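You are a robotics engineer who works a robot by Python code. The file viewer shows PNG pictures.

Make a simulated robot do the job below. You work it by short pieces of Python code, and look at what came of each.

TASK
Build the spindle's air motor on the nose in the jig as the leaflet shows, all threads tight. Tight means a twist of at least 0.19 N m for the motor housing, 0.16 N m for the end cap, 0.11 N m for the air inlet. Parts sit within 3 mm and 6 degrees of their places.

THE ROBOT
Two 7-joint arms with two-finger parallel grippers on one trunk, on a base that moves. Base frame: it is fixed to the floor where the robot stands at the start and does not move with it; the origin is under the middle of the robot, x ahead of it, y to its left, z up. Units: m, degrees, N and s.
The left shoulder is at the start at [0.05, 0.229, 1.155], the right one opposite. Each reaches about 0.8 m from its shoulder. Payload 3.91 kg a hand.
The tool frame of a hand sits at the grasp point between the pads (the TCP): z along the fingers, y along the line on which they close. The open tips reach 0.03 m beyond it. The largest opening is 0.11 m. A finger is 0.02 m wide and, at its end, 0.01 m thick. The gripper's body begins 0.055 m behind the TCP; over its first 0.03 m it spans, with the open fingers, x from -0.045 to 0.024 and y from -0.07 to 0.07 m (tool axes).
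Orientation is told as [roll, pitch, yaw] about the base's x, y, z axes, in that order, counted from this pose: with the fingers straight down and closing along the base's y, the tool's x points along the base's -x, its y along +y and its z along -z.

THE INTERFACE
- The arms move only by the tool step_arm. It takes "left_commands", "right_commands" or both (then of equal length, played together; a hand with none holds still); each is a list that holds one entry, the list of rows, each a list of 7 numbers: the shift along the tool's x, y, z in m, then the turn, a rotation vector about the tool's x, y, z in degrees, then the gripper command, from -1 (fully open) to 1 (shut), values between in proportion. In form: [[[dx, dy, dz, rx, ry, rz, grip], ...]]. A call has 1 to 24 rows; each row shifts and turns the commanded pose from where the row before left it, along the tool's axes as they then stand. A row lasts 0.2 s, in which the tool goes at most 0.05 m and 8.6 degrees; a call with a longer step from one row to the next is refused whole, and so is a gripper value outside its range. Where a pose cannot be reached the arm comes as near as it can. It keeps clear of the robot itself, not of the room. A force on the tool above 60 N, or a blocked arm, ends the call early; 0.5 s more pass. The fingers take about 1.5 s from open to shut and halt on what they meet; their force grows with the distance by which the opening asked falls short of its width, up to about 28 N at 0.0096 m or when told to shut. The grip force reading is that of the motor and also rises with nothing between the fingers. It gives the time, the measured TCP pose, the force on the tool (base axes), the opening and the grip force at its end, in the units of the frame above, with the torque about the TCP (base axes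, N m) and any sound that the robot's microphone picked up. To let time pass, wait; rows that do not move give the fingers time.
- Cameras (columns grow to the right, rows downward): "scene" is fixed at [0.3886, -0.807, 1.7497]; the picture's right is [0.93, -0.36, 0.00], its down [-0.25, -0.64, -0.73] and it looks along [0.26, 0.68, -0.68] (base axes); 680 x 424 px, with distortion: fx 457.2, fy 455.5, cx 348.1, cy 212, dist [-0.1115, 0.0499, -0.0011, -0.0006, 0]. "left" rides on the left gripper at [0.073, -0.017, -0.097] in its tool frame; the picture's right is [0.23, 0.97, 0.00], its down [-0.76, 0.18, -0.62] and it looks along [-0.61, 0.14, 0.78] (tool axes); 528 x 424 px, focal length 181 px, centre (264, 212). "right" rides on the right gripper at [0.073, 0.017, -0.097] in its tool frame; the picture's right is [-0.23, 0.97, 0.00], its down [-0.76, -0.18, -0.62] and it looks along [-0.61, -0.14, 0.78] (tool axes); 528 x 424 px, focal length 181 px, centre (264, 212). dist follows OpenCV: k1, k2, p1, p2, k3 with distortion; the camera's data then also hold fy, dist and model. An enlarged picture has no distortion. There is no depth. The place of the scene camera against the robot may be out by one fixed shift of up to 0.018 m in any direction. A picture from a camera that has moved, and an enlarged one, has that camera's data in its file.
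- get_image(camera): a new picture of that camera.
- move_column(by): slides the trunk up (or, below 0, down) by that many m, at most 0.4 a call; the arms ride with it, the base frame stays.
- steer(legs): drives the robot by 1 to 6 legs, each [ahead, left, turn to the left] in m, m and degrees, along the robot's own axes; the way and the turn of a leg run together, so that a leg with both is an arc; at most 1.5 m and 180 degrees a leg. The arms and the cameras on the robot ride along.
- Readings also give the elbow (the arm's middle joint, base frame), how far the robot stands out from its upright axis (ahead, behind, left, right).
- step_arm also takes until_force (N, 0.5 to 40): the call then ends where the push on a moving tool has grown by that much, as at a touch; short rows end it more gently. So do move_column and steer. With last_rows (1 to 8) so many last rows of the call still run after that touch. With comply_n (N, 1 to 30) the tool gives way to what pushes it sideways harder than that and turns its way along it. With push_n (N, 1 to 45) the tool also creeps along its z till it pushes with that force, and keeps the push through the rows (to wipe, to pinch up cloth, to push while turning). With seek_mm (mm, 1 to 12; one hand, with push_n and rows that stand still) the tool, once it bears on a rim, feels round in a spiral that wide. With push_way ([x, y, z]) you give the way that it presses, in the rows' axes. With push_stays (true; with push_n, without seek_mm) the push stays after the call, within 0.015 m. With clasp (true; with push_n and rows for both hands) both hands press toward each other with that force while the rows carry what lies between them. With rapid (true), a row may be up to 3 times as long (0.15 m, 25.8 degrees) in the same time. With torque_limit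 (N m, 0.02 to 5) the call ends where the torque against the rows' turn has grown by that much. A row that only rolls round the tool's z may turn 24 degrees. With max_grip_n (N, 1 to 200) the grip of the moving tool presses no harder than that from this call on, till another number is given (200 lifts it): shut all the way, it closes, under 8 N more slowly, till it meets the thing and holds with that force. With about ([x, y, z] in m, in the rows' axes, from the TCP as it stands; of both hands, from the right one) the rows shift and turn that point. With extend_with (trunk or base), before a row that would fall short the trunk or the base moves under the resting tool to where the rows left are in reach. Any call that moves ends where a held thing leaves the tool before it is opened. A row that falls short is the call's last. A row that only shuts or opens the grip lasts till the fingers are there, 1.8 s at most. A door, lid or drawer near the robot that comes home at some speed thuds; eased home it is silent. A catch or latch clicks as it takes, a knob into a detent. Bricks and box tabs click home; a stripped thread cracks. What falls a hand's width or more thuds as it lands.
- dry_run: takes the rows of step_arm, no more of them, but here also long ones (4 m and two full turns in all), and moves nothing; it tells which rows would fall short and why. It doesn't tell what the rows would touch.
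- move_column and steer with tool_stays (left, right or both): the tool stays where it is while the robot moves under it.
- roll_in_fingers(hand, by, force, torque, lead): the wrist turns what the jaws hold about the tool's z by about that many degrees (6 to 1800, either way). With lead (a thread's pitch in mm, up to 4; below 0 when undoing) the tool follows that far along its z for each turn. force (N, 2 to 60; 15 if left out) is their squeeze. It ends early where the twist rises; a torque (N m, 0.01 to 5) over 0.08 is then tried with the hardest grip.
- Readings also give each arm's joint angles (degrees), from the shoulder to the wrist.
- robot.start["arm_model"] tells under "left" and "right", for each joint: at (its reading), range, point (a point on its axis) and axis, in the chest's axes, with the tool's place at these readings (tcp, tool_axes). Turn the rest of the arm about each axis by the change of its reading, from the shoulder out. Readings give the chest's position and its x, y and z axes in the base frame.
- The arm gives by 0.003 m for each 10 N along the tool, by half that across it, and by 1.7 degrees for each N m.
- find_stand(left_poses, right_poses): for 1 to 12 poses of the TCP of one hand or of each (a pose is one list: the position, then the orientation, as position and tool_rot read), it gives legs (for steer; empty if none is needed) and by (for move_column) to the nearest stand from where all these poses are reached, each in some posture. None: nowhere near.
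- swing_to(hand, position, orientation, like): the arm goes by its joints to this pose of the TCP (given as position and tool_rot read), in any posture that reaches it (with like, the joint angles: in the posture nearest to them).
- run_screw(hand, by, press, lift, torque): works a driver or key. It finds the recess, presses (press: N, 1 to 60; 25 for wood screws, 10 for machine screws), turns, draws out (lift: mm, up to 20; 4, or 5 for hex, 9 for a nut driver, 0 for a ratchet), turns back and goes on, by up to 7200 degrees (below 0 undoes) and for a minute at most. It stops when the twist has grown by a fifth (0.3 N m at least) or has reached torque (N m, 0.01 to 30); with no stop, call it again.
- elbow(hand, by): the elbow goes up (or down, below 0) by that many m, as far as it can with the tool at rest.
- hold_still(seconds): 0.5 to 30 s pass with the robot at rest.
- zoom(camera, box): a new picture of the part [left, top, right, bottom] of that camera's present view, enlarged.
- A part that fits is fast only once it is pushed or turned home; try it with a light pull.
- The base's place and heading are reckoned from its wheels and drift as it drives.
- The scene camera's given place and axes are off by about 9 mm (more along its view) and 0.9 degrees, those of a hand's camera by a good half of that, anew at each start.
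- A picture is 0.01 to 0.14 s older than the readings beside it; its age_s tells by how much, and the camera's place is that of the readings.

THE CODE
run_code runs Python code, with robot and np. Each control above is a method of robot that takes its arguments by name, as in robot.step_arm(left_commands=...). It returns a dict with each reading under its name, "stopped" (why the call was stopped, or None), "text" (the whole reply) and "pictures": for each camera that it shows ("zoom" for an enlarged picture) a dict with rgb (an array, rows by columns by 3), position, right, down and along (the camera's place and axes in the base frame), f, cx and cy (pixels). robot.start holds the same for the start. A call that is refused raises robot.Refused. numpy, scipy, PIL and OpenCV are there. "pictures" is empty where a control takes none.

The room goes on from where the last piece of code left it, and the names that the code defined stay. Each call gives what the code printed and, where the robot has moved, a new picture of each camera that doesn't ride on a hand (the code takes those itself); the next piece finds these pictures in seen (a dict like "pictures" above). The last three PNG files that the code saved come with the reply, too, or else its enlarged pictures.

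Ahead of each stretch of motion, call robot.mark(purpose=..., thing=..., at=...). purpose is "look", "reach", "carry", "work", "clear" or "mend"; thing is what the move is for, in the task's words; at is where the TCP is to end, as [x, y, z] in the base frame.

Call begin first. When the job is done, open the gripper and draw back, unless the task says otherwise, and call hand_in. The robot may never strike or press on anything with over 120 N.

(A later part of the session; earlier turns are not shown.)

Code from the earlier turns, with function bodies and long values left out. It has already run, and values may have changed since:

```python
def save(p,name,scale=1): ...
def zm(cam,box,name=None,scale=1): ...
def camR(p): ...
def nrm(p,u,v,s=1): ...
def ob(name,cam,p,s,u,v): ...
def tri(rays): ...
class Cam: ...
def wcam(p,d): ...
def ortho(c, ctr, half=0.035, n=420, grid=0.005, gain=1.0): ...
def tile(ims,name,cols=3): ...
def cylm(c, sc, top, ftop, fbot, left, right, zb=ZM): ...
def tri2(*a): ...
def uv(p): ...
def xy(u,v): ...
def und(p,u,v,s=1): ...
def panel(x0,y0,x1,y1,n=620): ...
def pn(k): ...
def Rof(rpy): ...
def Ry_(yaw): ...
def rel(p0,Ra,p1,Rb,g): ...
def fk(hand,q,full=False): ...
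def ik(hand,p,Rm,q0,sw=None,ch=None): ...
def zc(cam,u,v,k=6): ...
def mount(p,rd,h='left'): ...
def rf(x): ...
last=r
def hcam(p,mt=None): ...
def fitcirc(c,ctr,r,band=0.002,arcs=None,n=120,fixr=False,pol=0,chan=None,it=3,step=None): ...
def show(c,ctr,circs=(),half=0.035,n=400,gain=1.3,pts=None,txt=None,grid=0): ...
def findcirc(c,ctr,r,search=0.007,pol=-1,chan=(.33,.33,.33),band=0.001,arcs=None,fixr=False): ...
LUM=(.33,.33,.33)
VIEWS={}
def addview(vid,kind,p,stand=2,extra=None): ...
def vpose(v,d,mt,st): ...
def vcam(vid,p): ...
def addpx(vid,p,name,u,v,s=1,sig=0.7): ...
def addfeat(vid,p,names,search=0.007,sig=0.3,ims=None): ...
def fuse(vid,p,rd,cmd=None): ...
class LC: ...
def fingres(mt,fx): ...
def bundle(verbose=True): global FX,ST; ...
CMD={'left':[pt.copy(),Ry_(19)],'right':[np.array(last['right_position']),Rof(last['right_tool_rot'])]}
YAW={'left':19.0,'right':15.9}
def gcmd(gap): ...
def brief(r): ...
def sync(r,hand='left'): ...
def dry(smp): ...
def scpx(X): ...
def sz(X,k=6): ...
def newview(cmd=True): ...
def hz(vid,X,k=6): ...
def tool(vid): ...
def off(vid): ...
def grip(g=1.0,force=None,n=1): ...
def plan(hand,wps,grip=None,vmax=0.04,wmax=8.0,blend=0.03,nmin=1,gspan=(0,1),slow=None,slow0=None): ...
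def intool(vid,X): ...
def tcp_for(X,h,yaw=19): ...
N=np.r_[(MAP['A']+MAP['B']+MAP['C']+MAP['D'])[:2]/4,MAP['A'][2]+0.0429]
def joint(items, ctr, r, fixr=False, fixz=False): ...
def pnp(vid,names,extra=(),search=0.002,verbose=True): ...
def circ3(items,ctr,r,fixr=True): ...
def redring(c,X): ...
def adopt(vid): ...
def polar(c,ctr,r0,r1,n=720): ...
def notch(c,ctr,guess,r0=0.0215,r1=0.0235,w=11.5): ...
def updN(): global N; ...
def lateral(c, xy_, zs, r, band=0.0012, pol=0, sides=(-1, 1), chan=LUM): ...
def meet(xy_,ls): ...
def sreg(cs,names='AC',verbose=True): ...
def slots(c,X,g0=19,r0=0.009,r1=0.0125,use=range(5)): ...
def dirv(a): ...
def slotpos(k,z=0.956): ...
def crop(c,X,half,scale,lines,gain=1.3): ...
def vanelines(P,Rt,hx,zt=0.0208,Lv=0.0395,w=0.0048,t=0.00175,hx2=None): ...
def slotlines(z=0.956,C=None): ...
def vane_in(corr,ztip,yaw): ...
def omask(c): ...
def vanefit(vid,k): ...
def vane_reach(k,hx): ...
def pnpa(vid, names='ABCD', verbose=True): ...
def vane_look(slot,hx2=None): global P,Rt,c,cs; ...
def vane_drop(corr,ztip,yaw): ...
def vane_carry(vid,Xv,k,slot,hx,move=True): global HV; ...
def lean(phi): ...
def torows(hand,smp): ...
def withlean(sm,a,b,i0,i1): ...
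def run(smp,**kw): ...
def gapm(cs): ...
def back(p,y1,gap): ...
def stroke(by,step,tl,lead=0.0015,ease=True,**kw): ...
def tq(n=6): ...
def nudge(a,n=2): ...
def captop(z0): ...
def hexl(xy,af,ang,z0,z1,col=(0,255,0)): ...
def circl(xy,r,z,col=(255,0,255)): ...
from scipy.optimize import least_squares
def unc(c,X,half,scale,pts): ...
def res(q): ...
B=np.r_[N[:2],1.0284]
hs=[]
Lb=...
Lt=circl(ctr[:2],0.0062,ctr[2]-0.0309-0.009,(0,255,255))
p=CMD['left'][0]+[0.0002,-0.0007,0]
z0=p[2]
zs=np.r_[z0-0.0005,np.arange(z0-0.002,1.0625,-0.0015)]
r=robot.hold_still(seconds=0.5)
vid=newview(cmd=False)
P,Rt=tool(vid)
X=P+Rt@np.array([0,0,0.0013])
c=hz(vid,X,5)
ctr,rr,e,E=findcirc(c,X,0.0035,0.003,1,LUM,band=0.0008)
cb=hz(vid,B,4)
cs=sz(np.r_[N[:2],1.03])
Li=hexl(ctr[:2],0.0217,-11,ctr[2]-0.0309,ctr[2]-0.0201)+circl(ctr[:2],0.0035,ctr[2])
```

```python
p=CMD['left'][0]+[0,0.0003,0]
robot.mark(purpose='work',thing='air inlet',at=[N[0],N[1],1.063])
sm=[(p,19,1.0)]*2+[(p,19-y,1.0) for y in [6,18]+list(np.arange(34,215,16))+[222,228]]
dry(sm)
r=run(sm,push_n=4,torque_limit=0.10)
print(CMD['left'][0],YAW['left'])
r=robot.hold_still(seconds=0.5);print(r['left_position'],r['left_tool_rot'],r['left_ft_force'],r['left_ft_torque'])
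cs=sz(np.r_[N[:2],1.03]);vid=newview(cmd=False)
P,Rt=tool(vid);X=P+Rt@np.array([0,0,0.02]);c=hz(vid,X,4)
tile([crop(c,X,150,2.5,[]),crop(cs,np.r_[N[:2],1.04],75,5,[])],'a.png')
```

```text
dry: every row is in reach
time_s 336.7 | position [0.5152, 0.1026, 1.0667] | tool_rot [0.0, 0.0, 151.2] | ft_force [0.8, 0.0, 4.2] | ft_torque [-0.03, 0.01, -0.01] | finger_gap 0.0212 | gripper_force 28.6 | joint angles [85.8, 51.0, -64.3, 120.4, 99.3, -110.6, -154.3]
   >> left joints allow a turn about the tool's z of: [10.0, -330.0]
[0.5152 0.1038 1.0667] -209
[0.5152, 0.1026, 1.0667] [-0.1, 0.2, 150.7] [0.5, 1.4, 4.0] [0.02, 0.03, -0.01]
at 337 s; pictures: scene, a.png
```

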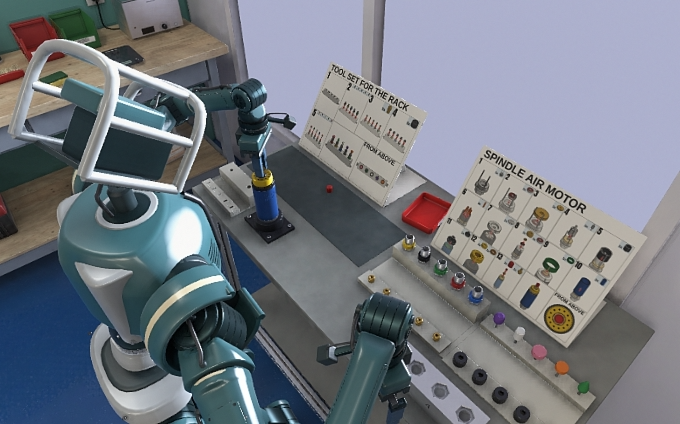

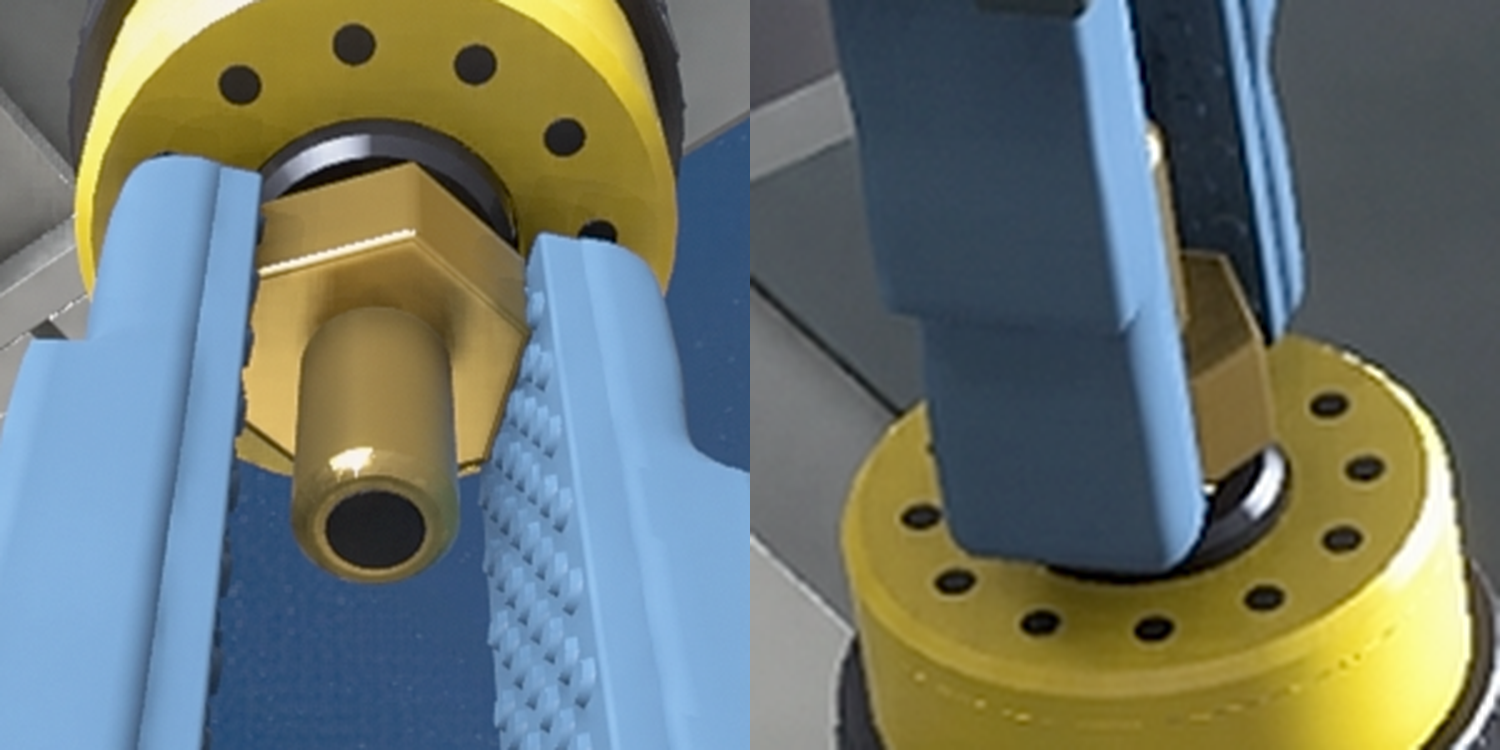

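```python
def gapm(vid,ks=None):
    # cover holes and the nipple's mouth in the tool's frame
    P,Rt=tool(vid);X=P+Rt@np.array([0,0,0.0013]);c=hz(vid,X,5)
    n,rr,e,E=findcirc(c,X,0.0035,0.003,1,LUM,band=0.0008)
    Bc=np.r_[n[:2],1.028];cb=hz(vid,Bc,4);O=[]
    for k in range(12):
        a=(19+30*k-(YAW['left']+180)+180)%360-180
        if abs(a)<=62:
            H=Bc+0.019*dirv(19+30*k);h,r2,e2,E=findcirc(cb,H,0.0017,0.002,1,LUM,band=0.0005)
            if 0.0014<r2<0.002: O.append((k,cb.proj(h)))
    f=lambda q:np.concatenate([cb.proj(np.array([q[0],q[1],q[2]])+0.019*dirv(q[3]+30*k))-uv for k,uv in O])
    s=least_squares(f,[*Bc,19],x_scale=[1e-3,1e-3,1e-3,1])
    cc=s.x[:3]
    # nipple's height from its ray and the cover's axis
    d=(n-c.t);zz=np.linspace(n[2]-0.006,n[2]+0.006,241);Q=c.t+d[None]*((zz-c.t[2])/d[2])[:,None];i=np.linalg.norm(Q[:,:2]-cc[:2],axis=1).argmin()
    print('holes',len(O),'cover in tool',(intool(vid,cc)*1e3).round(2),'ang',s.x[3].round(1),'nipple in tool',(intool(vid,n)*1e3).round(2),'r',round(rr*1e3,2),'rms',np.abs(s.fun).max().round(2),'nipple over cover',round((zz[i]-cc[2])*1e3,2),round((n[2]-cc[2])*1e3,2))
    return cc,n
gapm(vid)
p=CMD['left'][0]+[0,0,0.0010]
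r=back(p,91,0.031);print(r['left_position'],r['left_tool_rot'],r['left_ft_force'],r['left_finger_gap'])
vid=newview(cmd=False);gapm(vid)
cs=sz(np.r_[N[:2],1.03]);P,Rt=tool(vid);X=P+Rt@np.array([0,0,0.02]);c=hz(vid,X,4)
tile([crop(c,X,150,2.5,[]),crop(cs,np.r_[N[:2],1.04],75,5,[])],'a.png')
```

```text
holes 4 cover in tool [ 0.06 -0.13 38.83] ang 19.2 nipple in tool [-0.55  0.02  1.3 ] r 3.57 rms 0.02 nipple over cover 38.38 37.53
[0.5149, 0.1026, 1.0662] [-0.2, -0.1, 91.3] [-0.2, -0.1, 0.8] 0.0312
holes 4 cover in tool [-0.03 -0.46 38.31] ang 19.7 nipple in tool [-1.14 -0.31  1.3 ] r 3.6 rms 0.02 nipple over cover 38.4 37.0
at 341 s; pictures: scene, a.png
```

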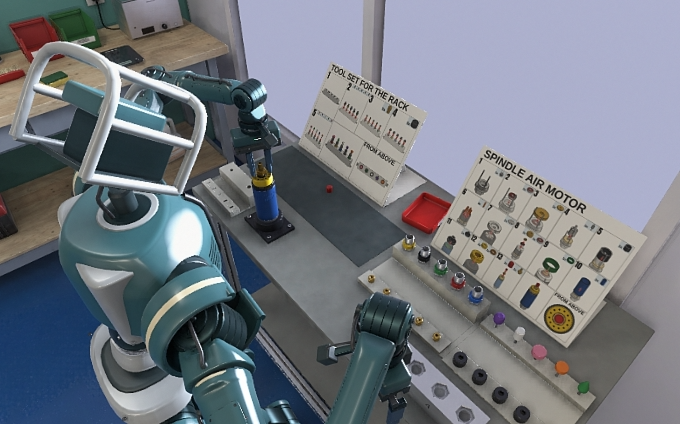

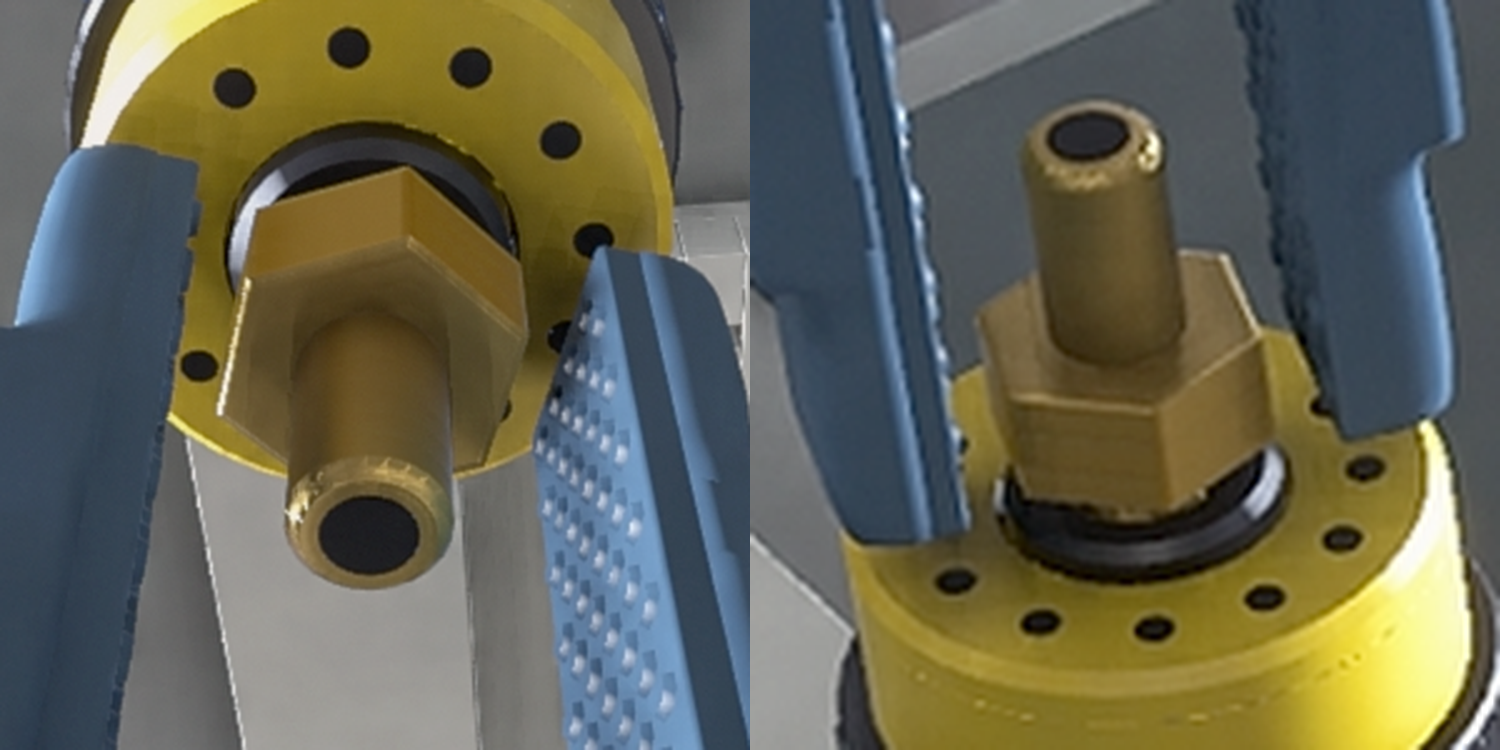

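```python
p=CMD['left'][0]+[0.0003,0,0]
run([(p,91,1.0)],quiet=True,max_grip_n=200);print(last['left_finger_gap'],last['left_ft_force'])
sm=[(p,91-y,1.0) for y in [6,18]+list(np.arange(34,291,16))+[297,300]]
r=run(sm,push_n=4,torque_limit=0.10)
print(CMD['left'][0],YAW['left'])
vid=newview(cmd=False);gapm(vid)
cs=sz(np.r_[N[:2],1.03])
P,Rt=tool(vid);X=P+Rt@np.array([0,0,0.02]);c=hz(vid,X,4)
tile([crop(c,X,150,2.5,[]),crop(cs,np.r_[N[:2],1.04],75,5,[])],'a.png')
```

```text
0.021 [-0.1, 0.6, -0.4]
time_s 345.8 | position [0.5145, 0.1027, 1.0666] | tool_rot [0.0, 0.3, 151.2] | ft_force [0.2, 0.3, 5.4] | ft_torque [-0.03, 0.06, 0.03] | finger_gap 0.0212 | gripper_force 28.0 | joint angles [85.3, 50.7, -63.4, 120.3, 99.2, -111.2, -154.1]
   >> left joints allow a turn about the tool's z of: [10.0, -330.0]
[0.5155 0.1038 1.0666] -209
holes 4 cover in tool [-0.09 -0.12 37.26] ang 18.5 nipple in tool [-1.04  0.09  1.3 ] r 3.58 rms 0.04 nipple over cover 37.41 35.96
at 346 s; pictures: scene, a.png
```

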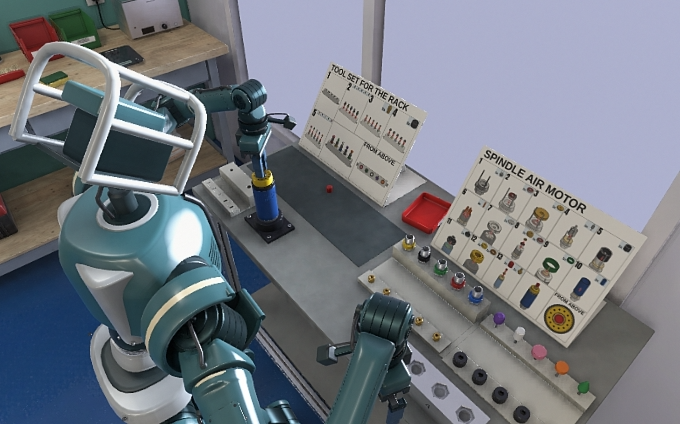

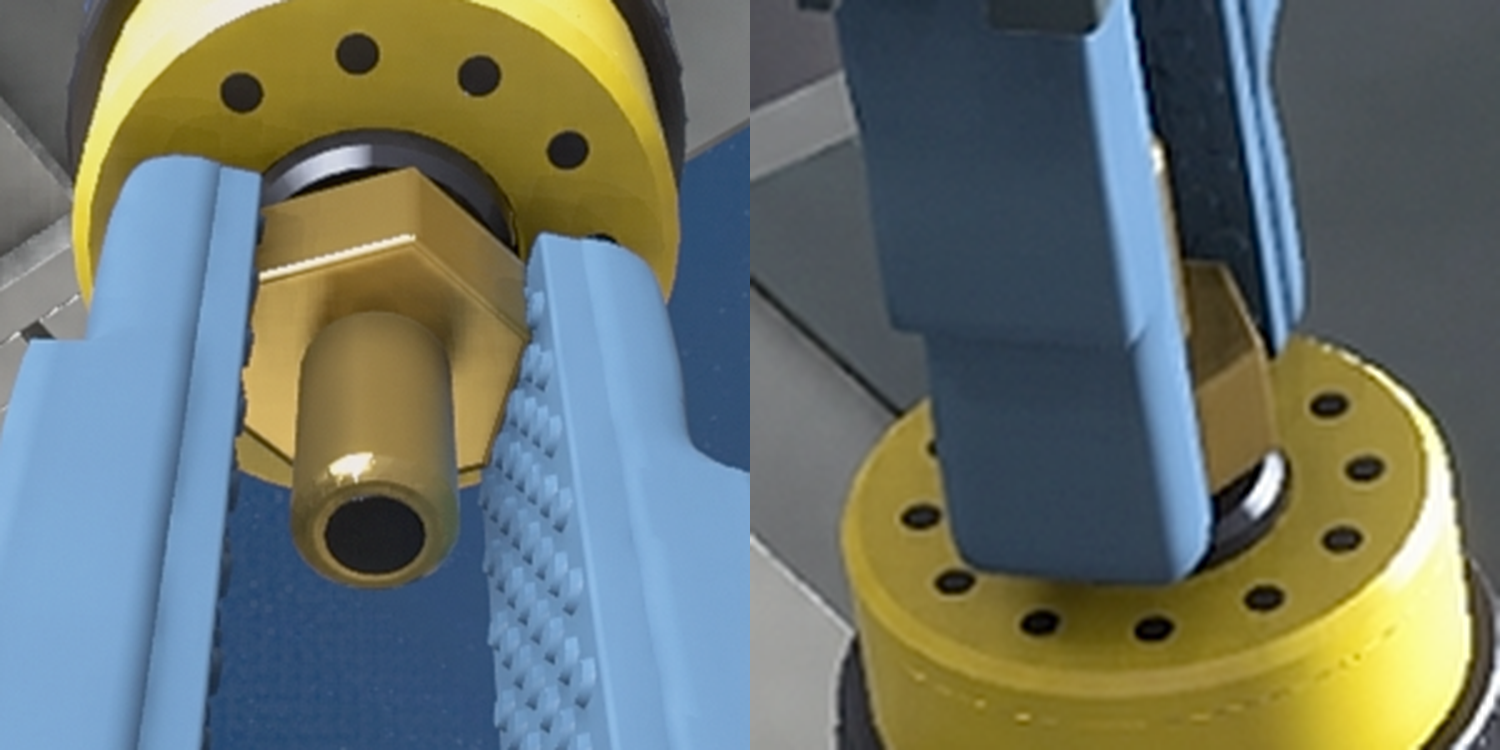

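```python
p=CMD['left'][0]+[0,0,0.0013]
r=back(p,91,0.031);print(r['left_position'],r['left_tool_rot'],r['left_ft_force'],r['left_finger_gap'])
vid=newview(cmd=False);gapm(vid);cs1=sz(np.r_[N[:2],1.03])
run([(p,91,1.0)],quiet=True,max_grip_n=8);print(last['left_finger_gap'],last['left_gripper_force'],last['left_ft_force'])
sm=[(p-[0,0,0.0013*y/360],91-y,1.0) for y in [6,18]+list(np.arange(34,291,16))+[297,300]]
r=run(sm,torque_limit=0.085)
print(CMD['left'][0],YAW['left'])
vid=newview(cmd=False);gapm(vid)
cs=sz(np.r_[N[:2],1.03])
P,Rt=tool(vid);X=P+Rt@np.array([0,0,0.02]);c=hz(vid,X,4)
tile([crop(cs1,np.r_[N[:2],1.04],75,4,[]),crop(c,X,150,2,[]),crop(cs,np.r_[N[:2],1.04],75,4,[])],'a.png')
```

```text
[0.5145, 0.1024, 1.0667] [0.1, 0.0, 91.1] [-0.6, -0.6, 0.0] 0.031
holes 4 cover in tool [-0.37 -0.44 37.36] ang 19.1 nipple in tool [-1.35 -0.15  1.3 ] r 3.59 rms 0.02 nipple over cover 37.31 36.06
0.0216 7.4 [-0.4, -0.1, -0.2]
time_s 354.7 | position [0.5141, 0.1014, 1.0647] | tool_rot [-0.2, -0.1, 151.0] | ft_force [0.3, -0.2, 3.5] | ft_torque [-0.02, 0.0, 0.01] | finger_gap 0.0215 | gripper_force 7.5 | joint angles [95.5, 52.8, -75.5, 120.1, 102.6, -104.7, -155.7]
   >> left joints allow a turn about the tool's z of: [10.0, -330.0]
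[0.5155 0.1038 1.0668] -209
holes 4 cover in tool [-0.28 -0.13 36.24] ang 18.9 nipple in tool [-1.31  0.08  1.3 ] r 3.58 rms 0.03 nipple over cover 36.24 34.94
at 355 s; pictures: scene, a.png
```

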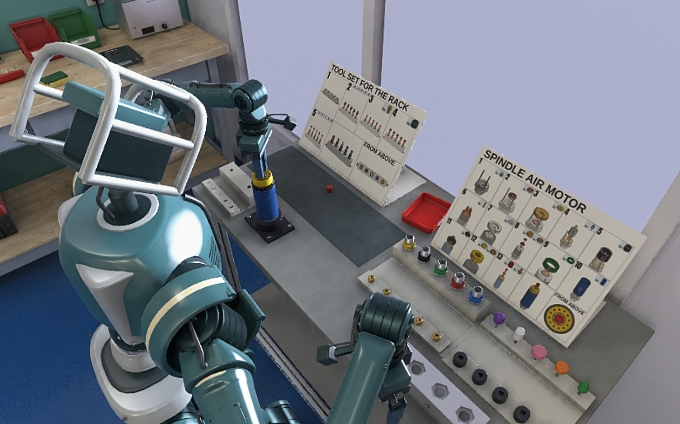

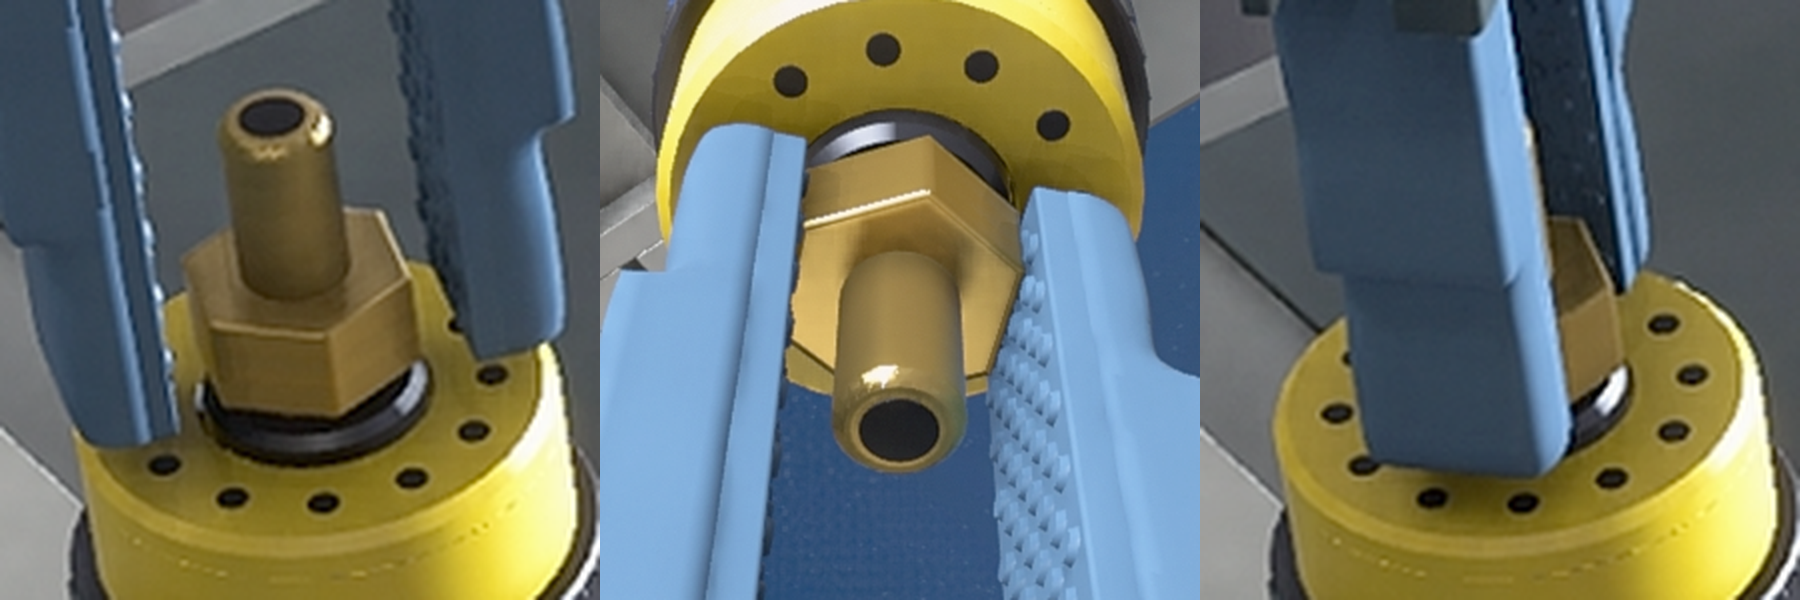

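```python
p=CMD['left'][0]+[0,0,0.0005]
r=back(p,91,0.031);print(r['left_position'],r['left_tool_rot'],r['left_ft_force'],r['left_finger_gap'])
vid=newview(cmd=False);gapm(vid);cs1=sz(np.r_[N[:2],1.03])
run([(p,91,1.0)],quiet=True,max_grip_n=8);print(last['left_finger_gap'],last['left_gripper_force'],last['left_ft_force'])
ys=np.r_[6,np.linspace(19,200,13),np.linspace(210,300,10)]
sm=[(p-[0,0,0.0010*y/360],91-y,1.0) for y in ys]
r=run(sm,torque_limit=0.085)
print(CMD['left'][0],YAW['left'])
vid=newview(cmd=False);gapm(vid)
cs=sz(np.r_[N[:2],1.03])
P,Rt=tool(vid);X=P+Rt@np.array([0,0,0.02]);c=hz(vid,X,4)
tile([crop(cs1,np.r_[N[:2],1.04],75,4,[]),crop(c,X,150,2,[]),crop(cs,np.r_[N[:2],1.04],75,4,[])],'a.png')
```

```text
[0.514, 0.1012, 1.0644] [0.1, 0.0, 91.6] [-0.2, -0.1, -0.9] 0.0307
holes 4 cover in tool [-0.34 -0.45 36.12] ang 19.2 nipple in tool [-1.39 -0.06  1.3 ] r 3.6 rms 0.05 nipple over cover 36.17 34.82
0.0215 7.6 [0.5, -0.1, -0.3]
time_s 365.3 | position [0.5161, 0.1034, 1.0632] | tool_rot [0.0, 0.0, 151.2] | ft_force [2.4, -1.3, -2.5] | ft_torque [-0.04, -0.07, -0.02] | finger_gap 0.0215 | gripper_force 7.0 | joint angles [95.2, 52.8, -74.8, 120.1, 102.7, -105.0, -155.4]
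   >> left joints allow a turn about the tool's z of: [10.0, -330.0]
[0.5155 0.1038 1.0665] -209.0
holes 4 cover in tool [-0.65 -0.12 35.09] ang 19.0 nipple in tool [-1.71  0.08  1.3 ] r 3.58 rms 0.07 nipple over cover 35.14 33.79
at 365 s; pictures: scene, a.png
```

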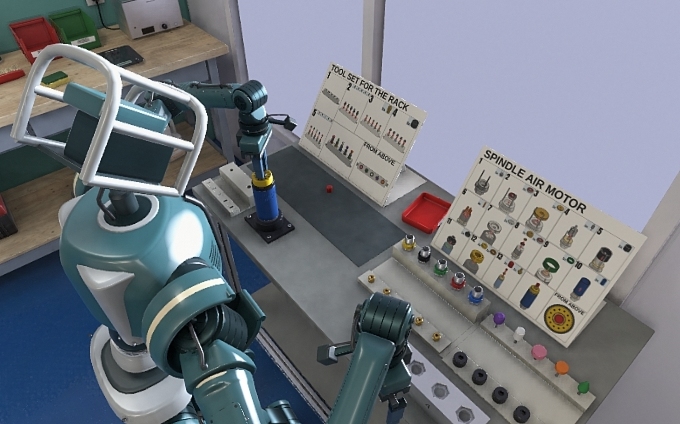

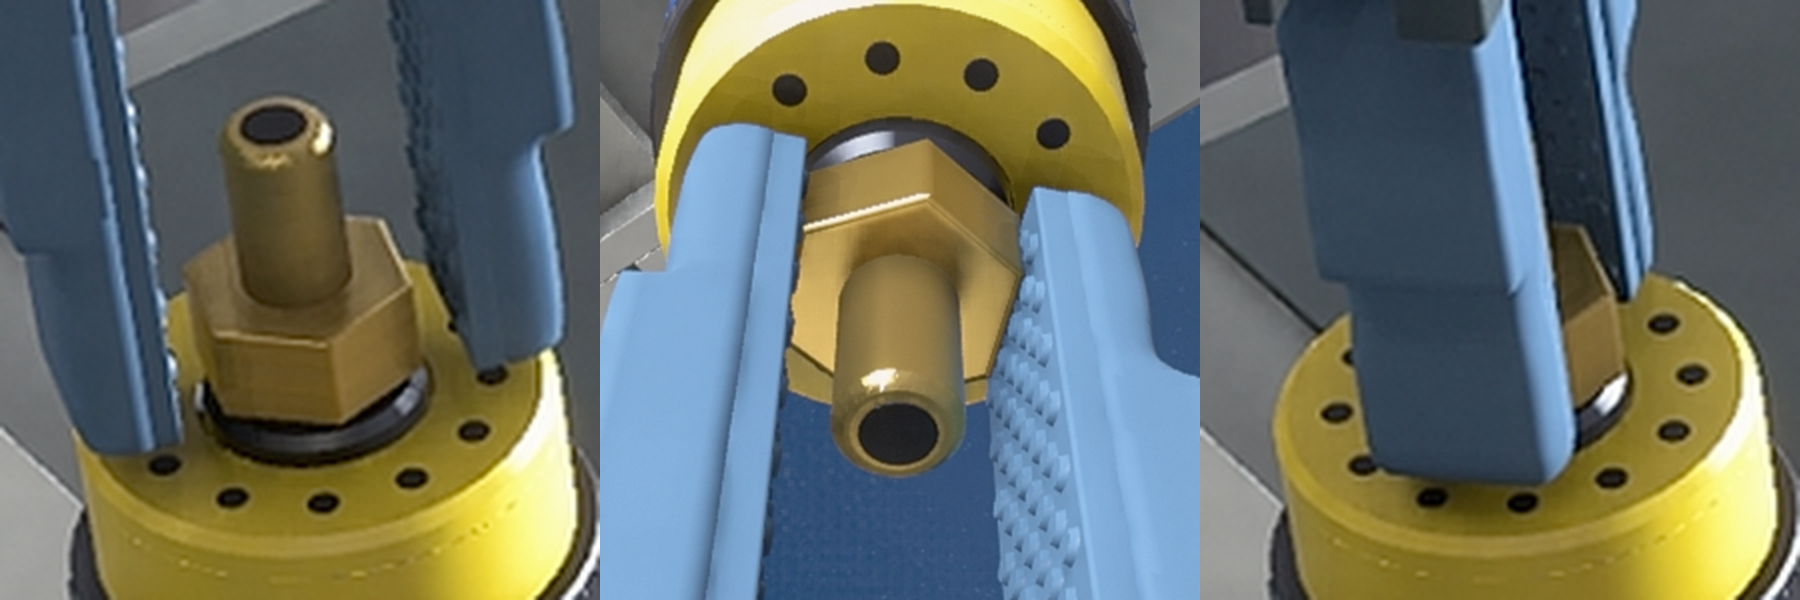

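```python
p=CMD['left'][0]+[0,0,0.0]
r=back(p,91,0.031);print(r['left_position'],r['left_tool_rot'],r['left_ft_force'],r['left_finger_gap'])
vid=newview(cmd=False);gapm(vid);cs1=sz(np.r_[N[:2],1.03])
run([(p,91,1.0)],quiet=True,max_grip_n=8);print(last['left_finger_gap'],last['left_gripper_force'],last['left_ft_force'])
ys=np.r_[6,np.linspace(22,166,10),178,189,np.linspace(199,290,11)]
sm=[(p-[0,0,0.0012*y/360],91-y,1.0) for y in ys]
r=run(sm,torque_limit=0.08)
print(CMD['left'][0],YAW['left'],tq(3))
vid=newview(cmd=False);gapm(vid)
cs=sz(np.r_[N[:2],1.03])
P,Rt=tool(vid);X=P+Rt@np.array([0,0,0.02]);c=hz(vid,X,4)
tile([crop(cs1,np.r_[N[:2],1.04],75,4,[]),crop(c,X,150,2,[]),crop(cs,np.r_[N[:2],1.04],75,4,[])],'a.png')
```

```text
[0.5157, 0.1036, 1.0637] [0.0, 0.2, 91.4] [0.2, -0.2, 0.4] 0.0307
holes 4 cover in tool [-0.32 -0.29 36.31] ang 19.0 nipple in tool [-0.28 -0.24  1.3 ] r 3.55 rms 0.03 nipple over cover 35.16 35.01
0.0216 7.3 [0.6, 0.2, -0.3]
time_s 376.0 | position [0.5146, 0.1037, 1.0634] | tool_rot [-0.1, -0.1, 161.1] | ft_force [0.3, 0.2, 0.5] | ft_torque [0.0, -0.03, 0.07] | finger_gap 0.0216 | gripper_force 7.9 | joint angles [96.9, 53.0, -76.6, 120.0, 103.3, -104.1, -145.8]
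   >> left joints allow a turn about the tool's z of: [20.0, -320.0]
[0.5155 0.1038 1.0655] -199.0 (-0.033, [-0.01, -0.05, -0.04])
holes 4 cover in tool [-0.29 -0.12 34.63] ang 19.0 nipple in tool [-0.91  0.01  1.3 ] r 3.56 rms 0.06 nipple over cover 34.08 33.33
at 377 s; pictures: scene, a.png
```

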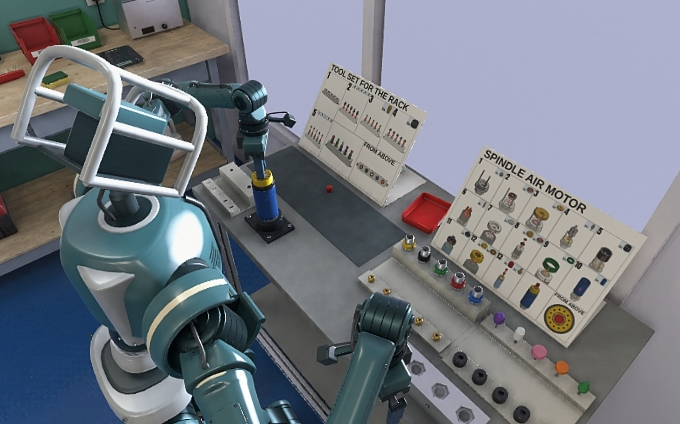

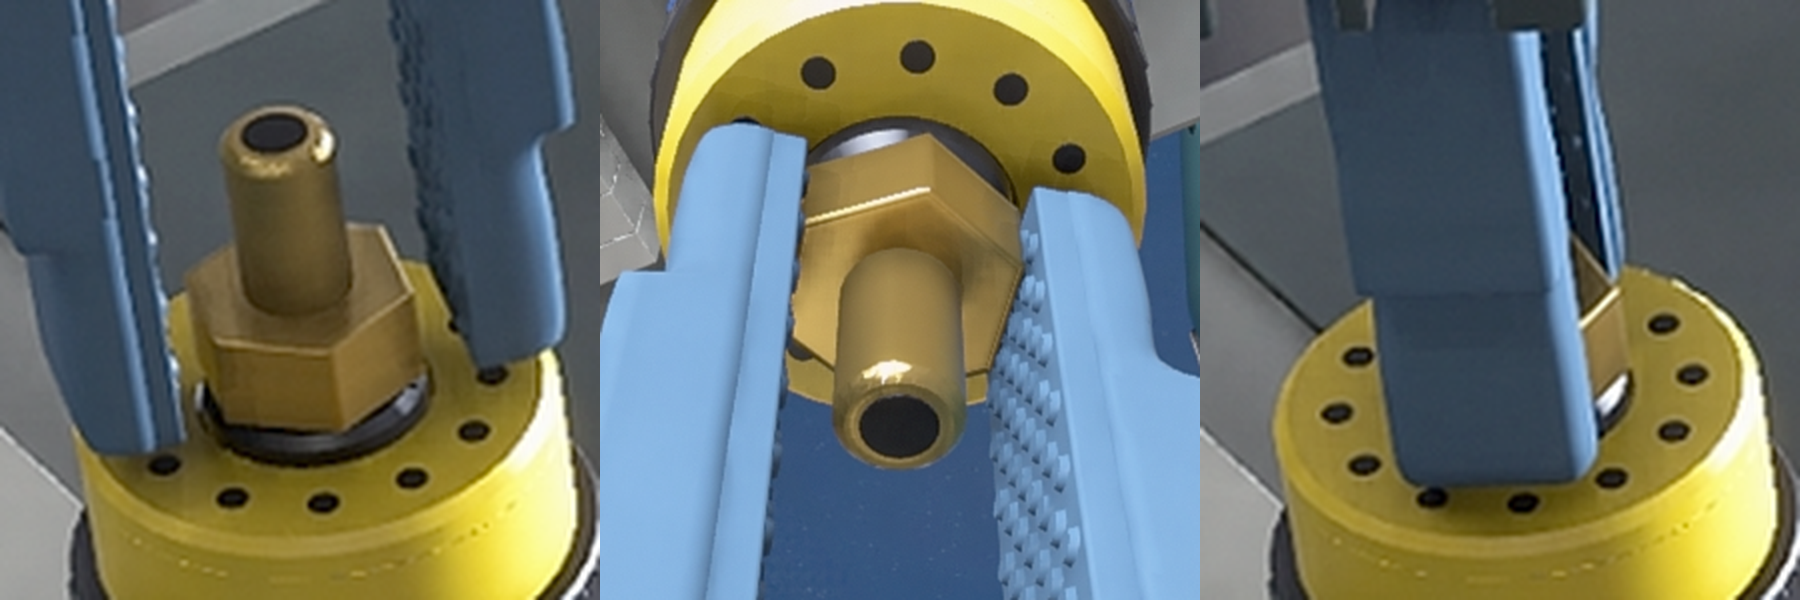

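```python
p=CMD['left'][0]+[0,0,0.0003]
r=back(p,41,0.031);print(r['left_position'],r['left_tool_rot'],r['left_ft_force'],r['left_finger_gap'],tq(3))
vid=newview(cmd=False);gapm(vid);cs1=sz(np.r_[N[:2],1.03])
run([(p,41,1.0)],quiet=True,max_grip_n=8);print(last['left_finger_gap'],last['left_gripper_force'],last['left_ft_force'])
ys=np.arange(1,25)*7.0-2
sm=[(p-[0,0,0.0012*y/360],41-y,1.0) for y in ys]
r=run(sm,torque_limit=0.08)
print(CMD['left'][0],YAW['left'],tq(4))
vid=newview(cmd=False);gapm(vid)
cs=sz(np.r_[N[:2],1.03])
P,Rt=tool(vid);X=P+Rt@np.array([0,0,0.02]);c=hz(vid,X,4)
tile([crop(cs1,np.r_[N[:2],1.04],75,4,[]),crop(c,X,150,2,[]),crop(cs,np.r_[N[:2],1.04],75,4,[])],'a.png')
```

```text
[0.515, 0.1032, 1.0636] [0.1, 0.1, 41.7] [-0.7, 0.1, -0.5] 0.0308 (0.0, [-0.01, 0.01, 0.0])
holes 4 cover in tool [-0.68 -0.05 35.17] ang 19.2 nipple in tool [-0.8   0.06  1.3 ] r 3.54 rms 0.03 nipple over cover 34.07 33.87
0.0215 7.5 [0.6, 1.6, 0.1]
time_s 384.2 | position [0.5147, 0.1029, 1.0635] | tool_rot [0.1, -0.1, 36.8] | ft_force [0.1, -1.2, -0.1] | ft_torque [0.03, -0.01, -0.09] | finger_gap 0.0215 | gripper_force 7.5 | joint angles [109.5, 53.8, -91.3, 120.0, 107.4, -96.7, 87.8]
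   >> left joints allow a turn about the tool's z of: [260.0, -90.0]
   >> stopped in row 3 (left hand): the torque grew by the amount asked; the commanded pose is now the measured one
[0.5147 0.1029 1.0635] 36.8 (-0.062, [-0.06, -0.07, -0.04, -0.08])
holes 4 cover in tool [-0.78 -0.14 35.12] ang 19.1 nipple in tool [-0.9  -0.03  1.3 ] r 3.54 rms 0.03 nipple over cover 33.97 33.82
at 386 s; pictures: scene, a.png
```

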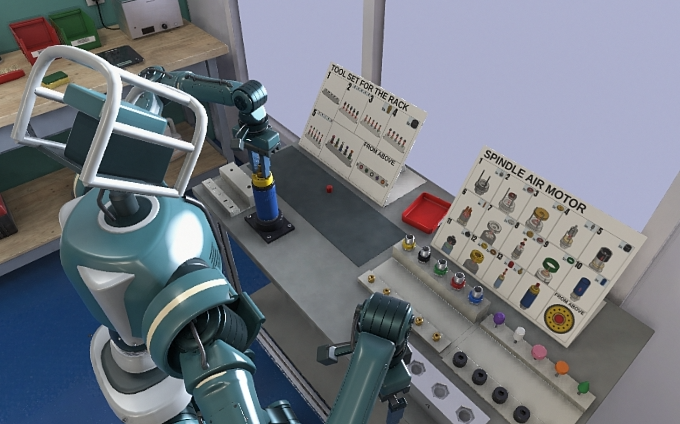

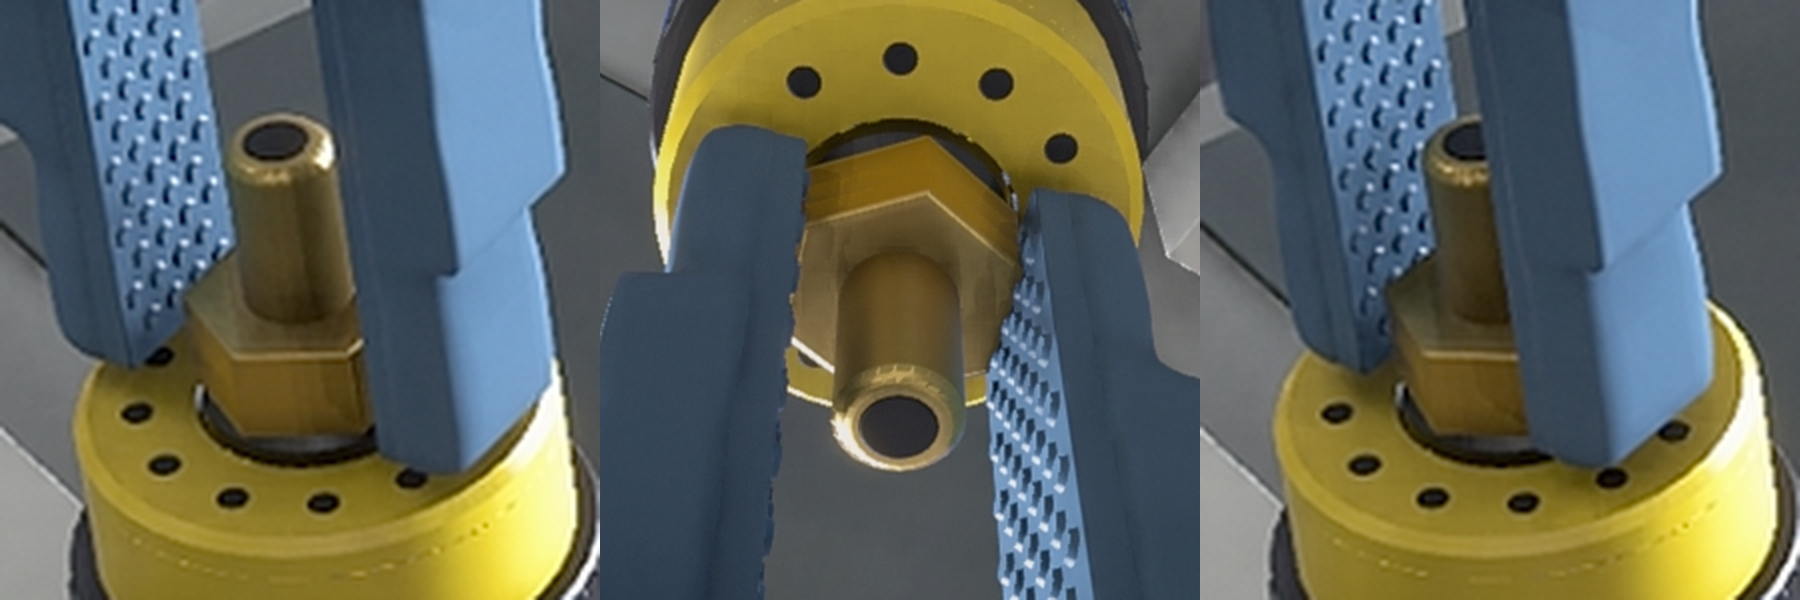

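```python
p=CMD['left'][0].copy();y0=YAW['left']
r=run([(p,y0-2,1.0),(p,y0-3,1.0)],quiet=True,max_grip_n=200);print(r['left_tool_rot'],r['left_gripper_force'],r['left_finger_gap'],tq(3))
t=nudge(3)
print(tq(3))
```

```text
[0.1, 0.1, 34.2] 26.9 0.0213 (0.103, [0.11, 0.09, 0.11])
cmd 30.8 read 31.3 j7 82.5 [0.08, 0.1] [-0.2, -0.4, 0.1] []
(0.093, [0.12, 0.09, 0.07])
at 391 s; pictures: scene
```

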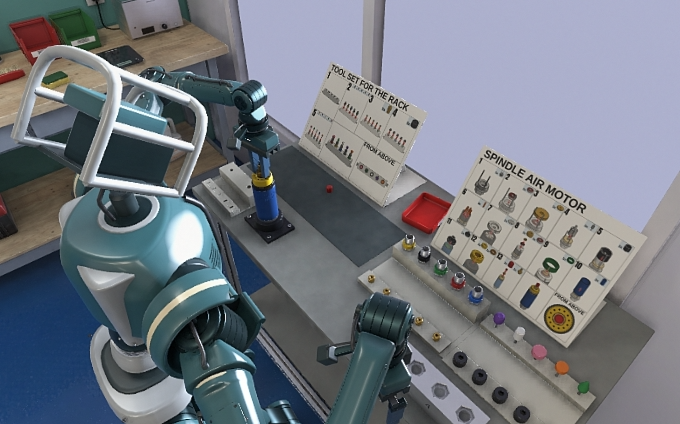

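```python
t=nudge(6)
print(tq(4))
```

```text
cmd 24.8 read 25.4 j7 76.6 [0.2, 0.16] [-0.4, 0.3, -0.5] []
(0.138, [0.15, 0.13, 0.12, 0.15])
at 395 s; pictures: scene
```

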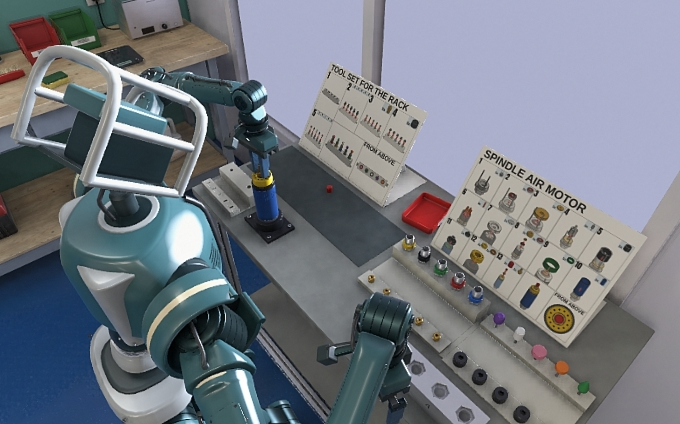

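```python
t=nudge(3)
print(tq(4))
vid=newview(cmd=False);pnpa(vid);print(off(vid),tool(vid)[0]);cc,n=gapm(vid);print(cc,n)
D=np.array([0.7215,0.178,0.868])
print(vcam(vid,VIEWS[vid]['p']).proj(D))
chd=hz(vid,D);cd=sz(D)
tile([crop(chd,D,100,3,circl(D,0.007,0.868)+circl(D,0.009,0.8505)),crop(cd,D,50,6,circl(D,0.007,0.868)+circl(D,0.009,0.8505))],'a.png')
```

```text
cmd 21.8 read 22.4 j7 73.7 [0.22, 0.18] [-1.1, 1.1, 0.1] []
(0.14, [0.16, 0.18, 0.11, 0.11])
bolts ABC L81 d [-0.42  0.43  0.17  0.79  0.58 -1.  ] res [-0.   0.4  0.1 -0.5  0.   0.1]
[-0.0003 -0.0001 -0.0004] [0.5144 0.1028 1.0631]
holes 4 cover in tool [-0.81 -0.14 35.1 ] ang 18.8 nipple in tool [-0.89 -0.03  1.3 ] r 3.53 rms 0.03 nipple over cover 34.0 33.8
[0.5151 0.103  1.028 ] [0.5152 0.1031 1.0618]
[238.2372 229.3324]
at 398 s; pictures: scene, a.png
```

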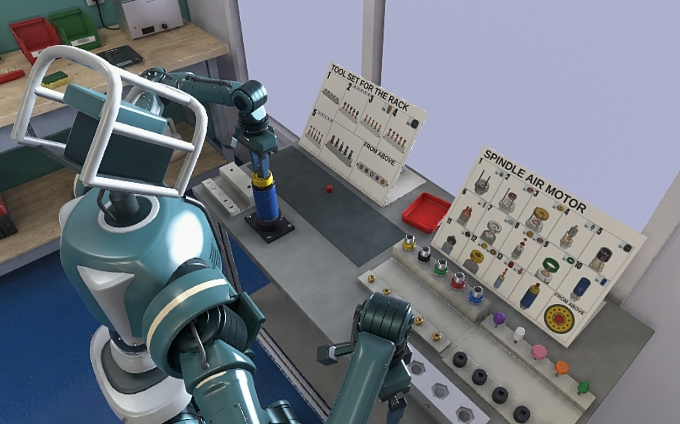

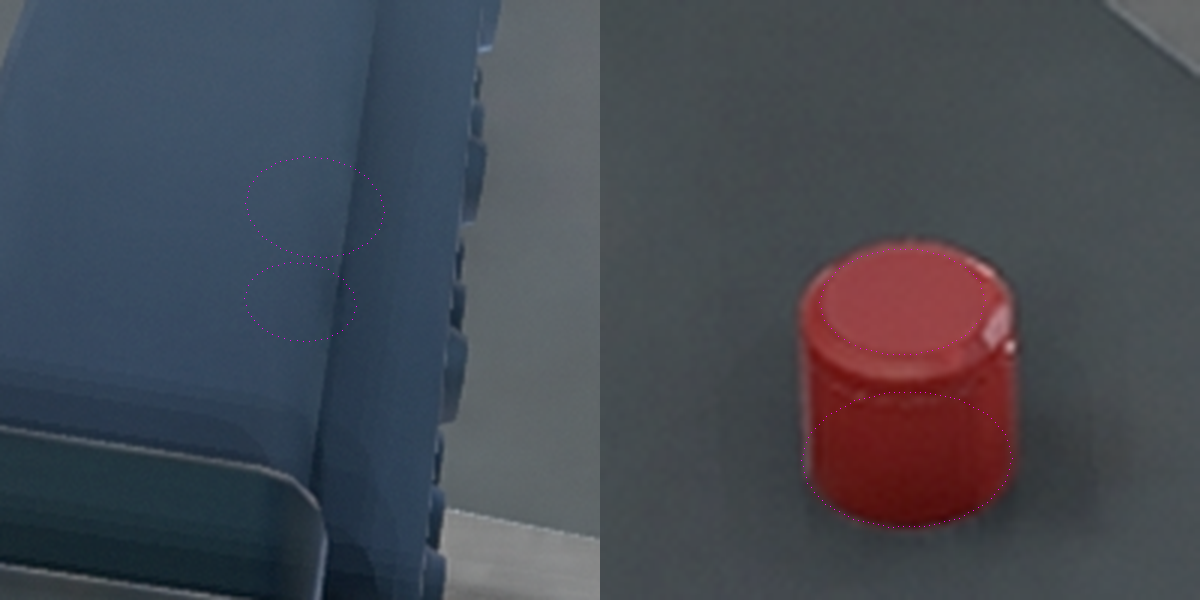

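```python
adopt(vid)
D=np.array([0.7217,0.178,0.868])
p=CMD['left'][0].copy();y=YAW['left']
robot.mark(purpose='clear',thing='air inlet',at=[p[0],p[1],1.105])
run([(p,y+0.5,gcmd(0.034))]*2,quiet=True);print(last['left_finger_gap'],last['left_ft_force'])
robot.mark(purpose='reach',thing='red dust cap',at=[D[0],D[1],0.884])
sm=plan('left',[(p[0],p[1],1.115,y),(0.655,0.154,1.09,19),(D[0],D[1],0.97,19),(D[0],D[1],0.905,19)],grip=gcmd(0.034),blend=0.04,vmax=0.038,slow0=(0.025,0.014),slow=(0.008,0.012))
print(np.array([np.r_[s[0],s[1],s[2]] for s in sm]).round(3))
t=dry(sm)
```

```text
adopt [-0.34 -0.07 -0.38] rot [ 0.06  0.12 22.37]
0.034 [0.5, -0.2, 0.2]
[[ 0.514  0.103  1.07  22.235  0.382]
 [ 0.514  0.103  1.083 22.105  0.382]
 [ 0.516  0.103  1.099 21.915  0.382]
 [ 0.54   0.112  1.11  21.289  0.382]
 [ 0.574  0.125  1.104 20.604  0.382]
 [ 0.608  0.137  1.098 19.927  0.382]
 [ 0.642  0.149  1.089 19.314  0.382]
 [ 0.668  0.159  1.065 19.018  0.382]
 [ 0.686  0.165  1.034 19.     0.382]
 [ 0.704  0.171  1.003 19.     0.382]
 [ 0.717  0.176  0.969 19.     0.382]
 [ 0.722  0.178  0.939 19.     0.382]
 [ 0.722  0.178  0.92  19.     0.382]
 [ 0.722  0.178  0.91  19.     0.382]
 [ 0.722  0.178  0.905 19.     0.382]]
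dry: every row is in reach
at 399 s; pictures: scene
```

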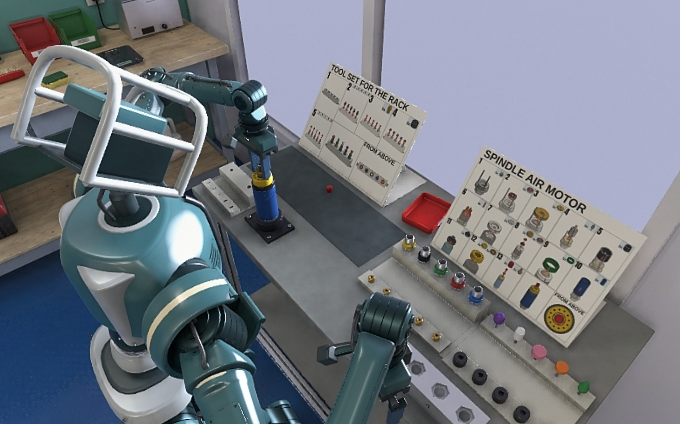

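```python
r=run(sm)
vid=newview();print(off(vid))
c=hz(vid,D,4)
ctr,rr,e,E=findcirc(c,D,0.007,0.004,-1,(0,.5,.5),band=0.0008);print(ctr,rr,e,intool(vid,ctr))
cd=sz(D);cs=sz(np.r_[N[:2],1.03])
L=circl(ctr,rr,0.868)+circl(ctr,0.0091,0.8505)
tile([crop(c,D,150,2,L),crop(cd,D,75,4,L),crop(cs,np.r_[N[:2],1.04],75,4,[])],'a.png')
```

```text
time_s 402.0 | position [0.7207, 0.1804, 0.9054] | tool_rot [-0.1, 0.2, 19.0] | ft_force [0.2, 0.1, -0.3] | ft_torque [-0.05, 0.02, -0.01] | finger_gap 0.034 | gripper_force 0.1 | joint angles [86.7, 28.7, -96.5, 61.4, 91.4, -81.7, 35.7]
   >> left joints allow a turn about the tool's z of: [200.0, -130.0]
[-0.0006  0.0008  0.    ]
[0.7225 0.1781 0.868 ] 0.007358205845516112 0.15466768609314824 [-0.0012 -0.001   0.037 ]
at 402 s; pictures: scene, a.png
```

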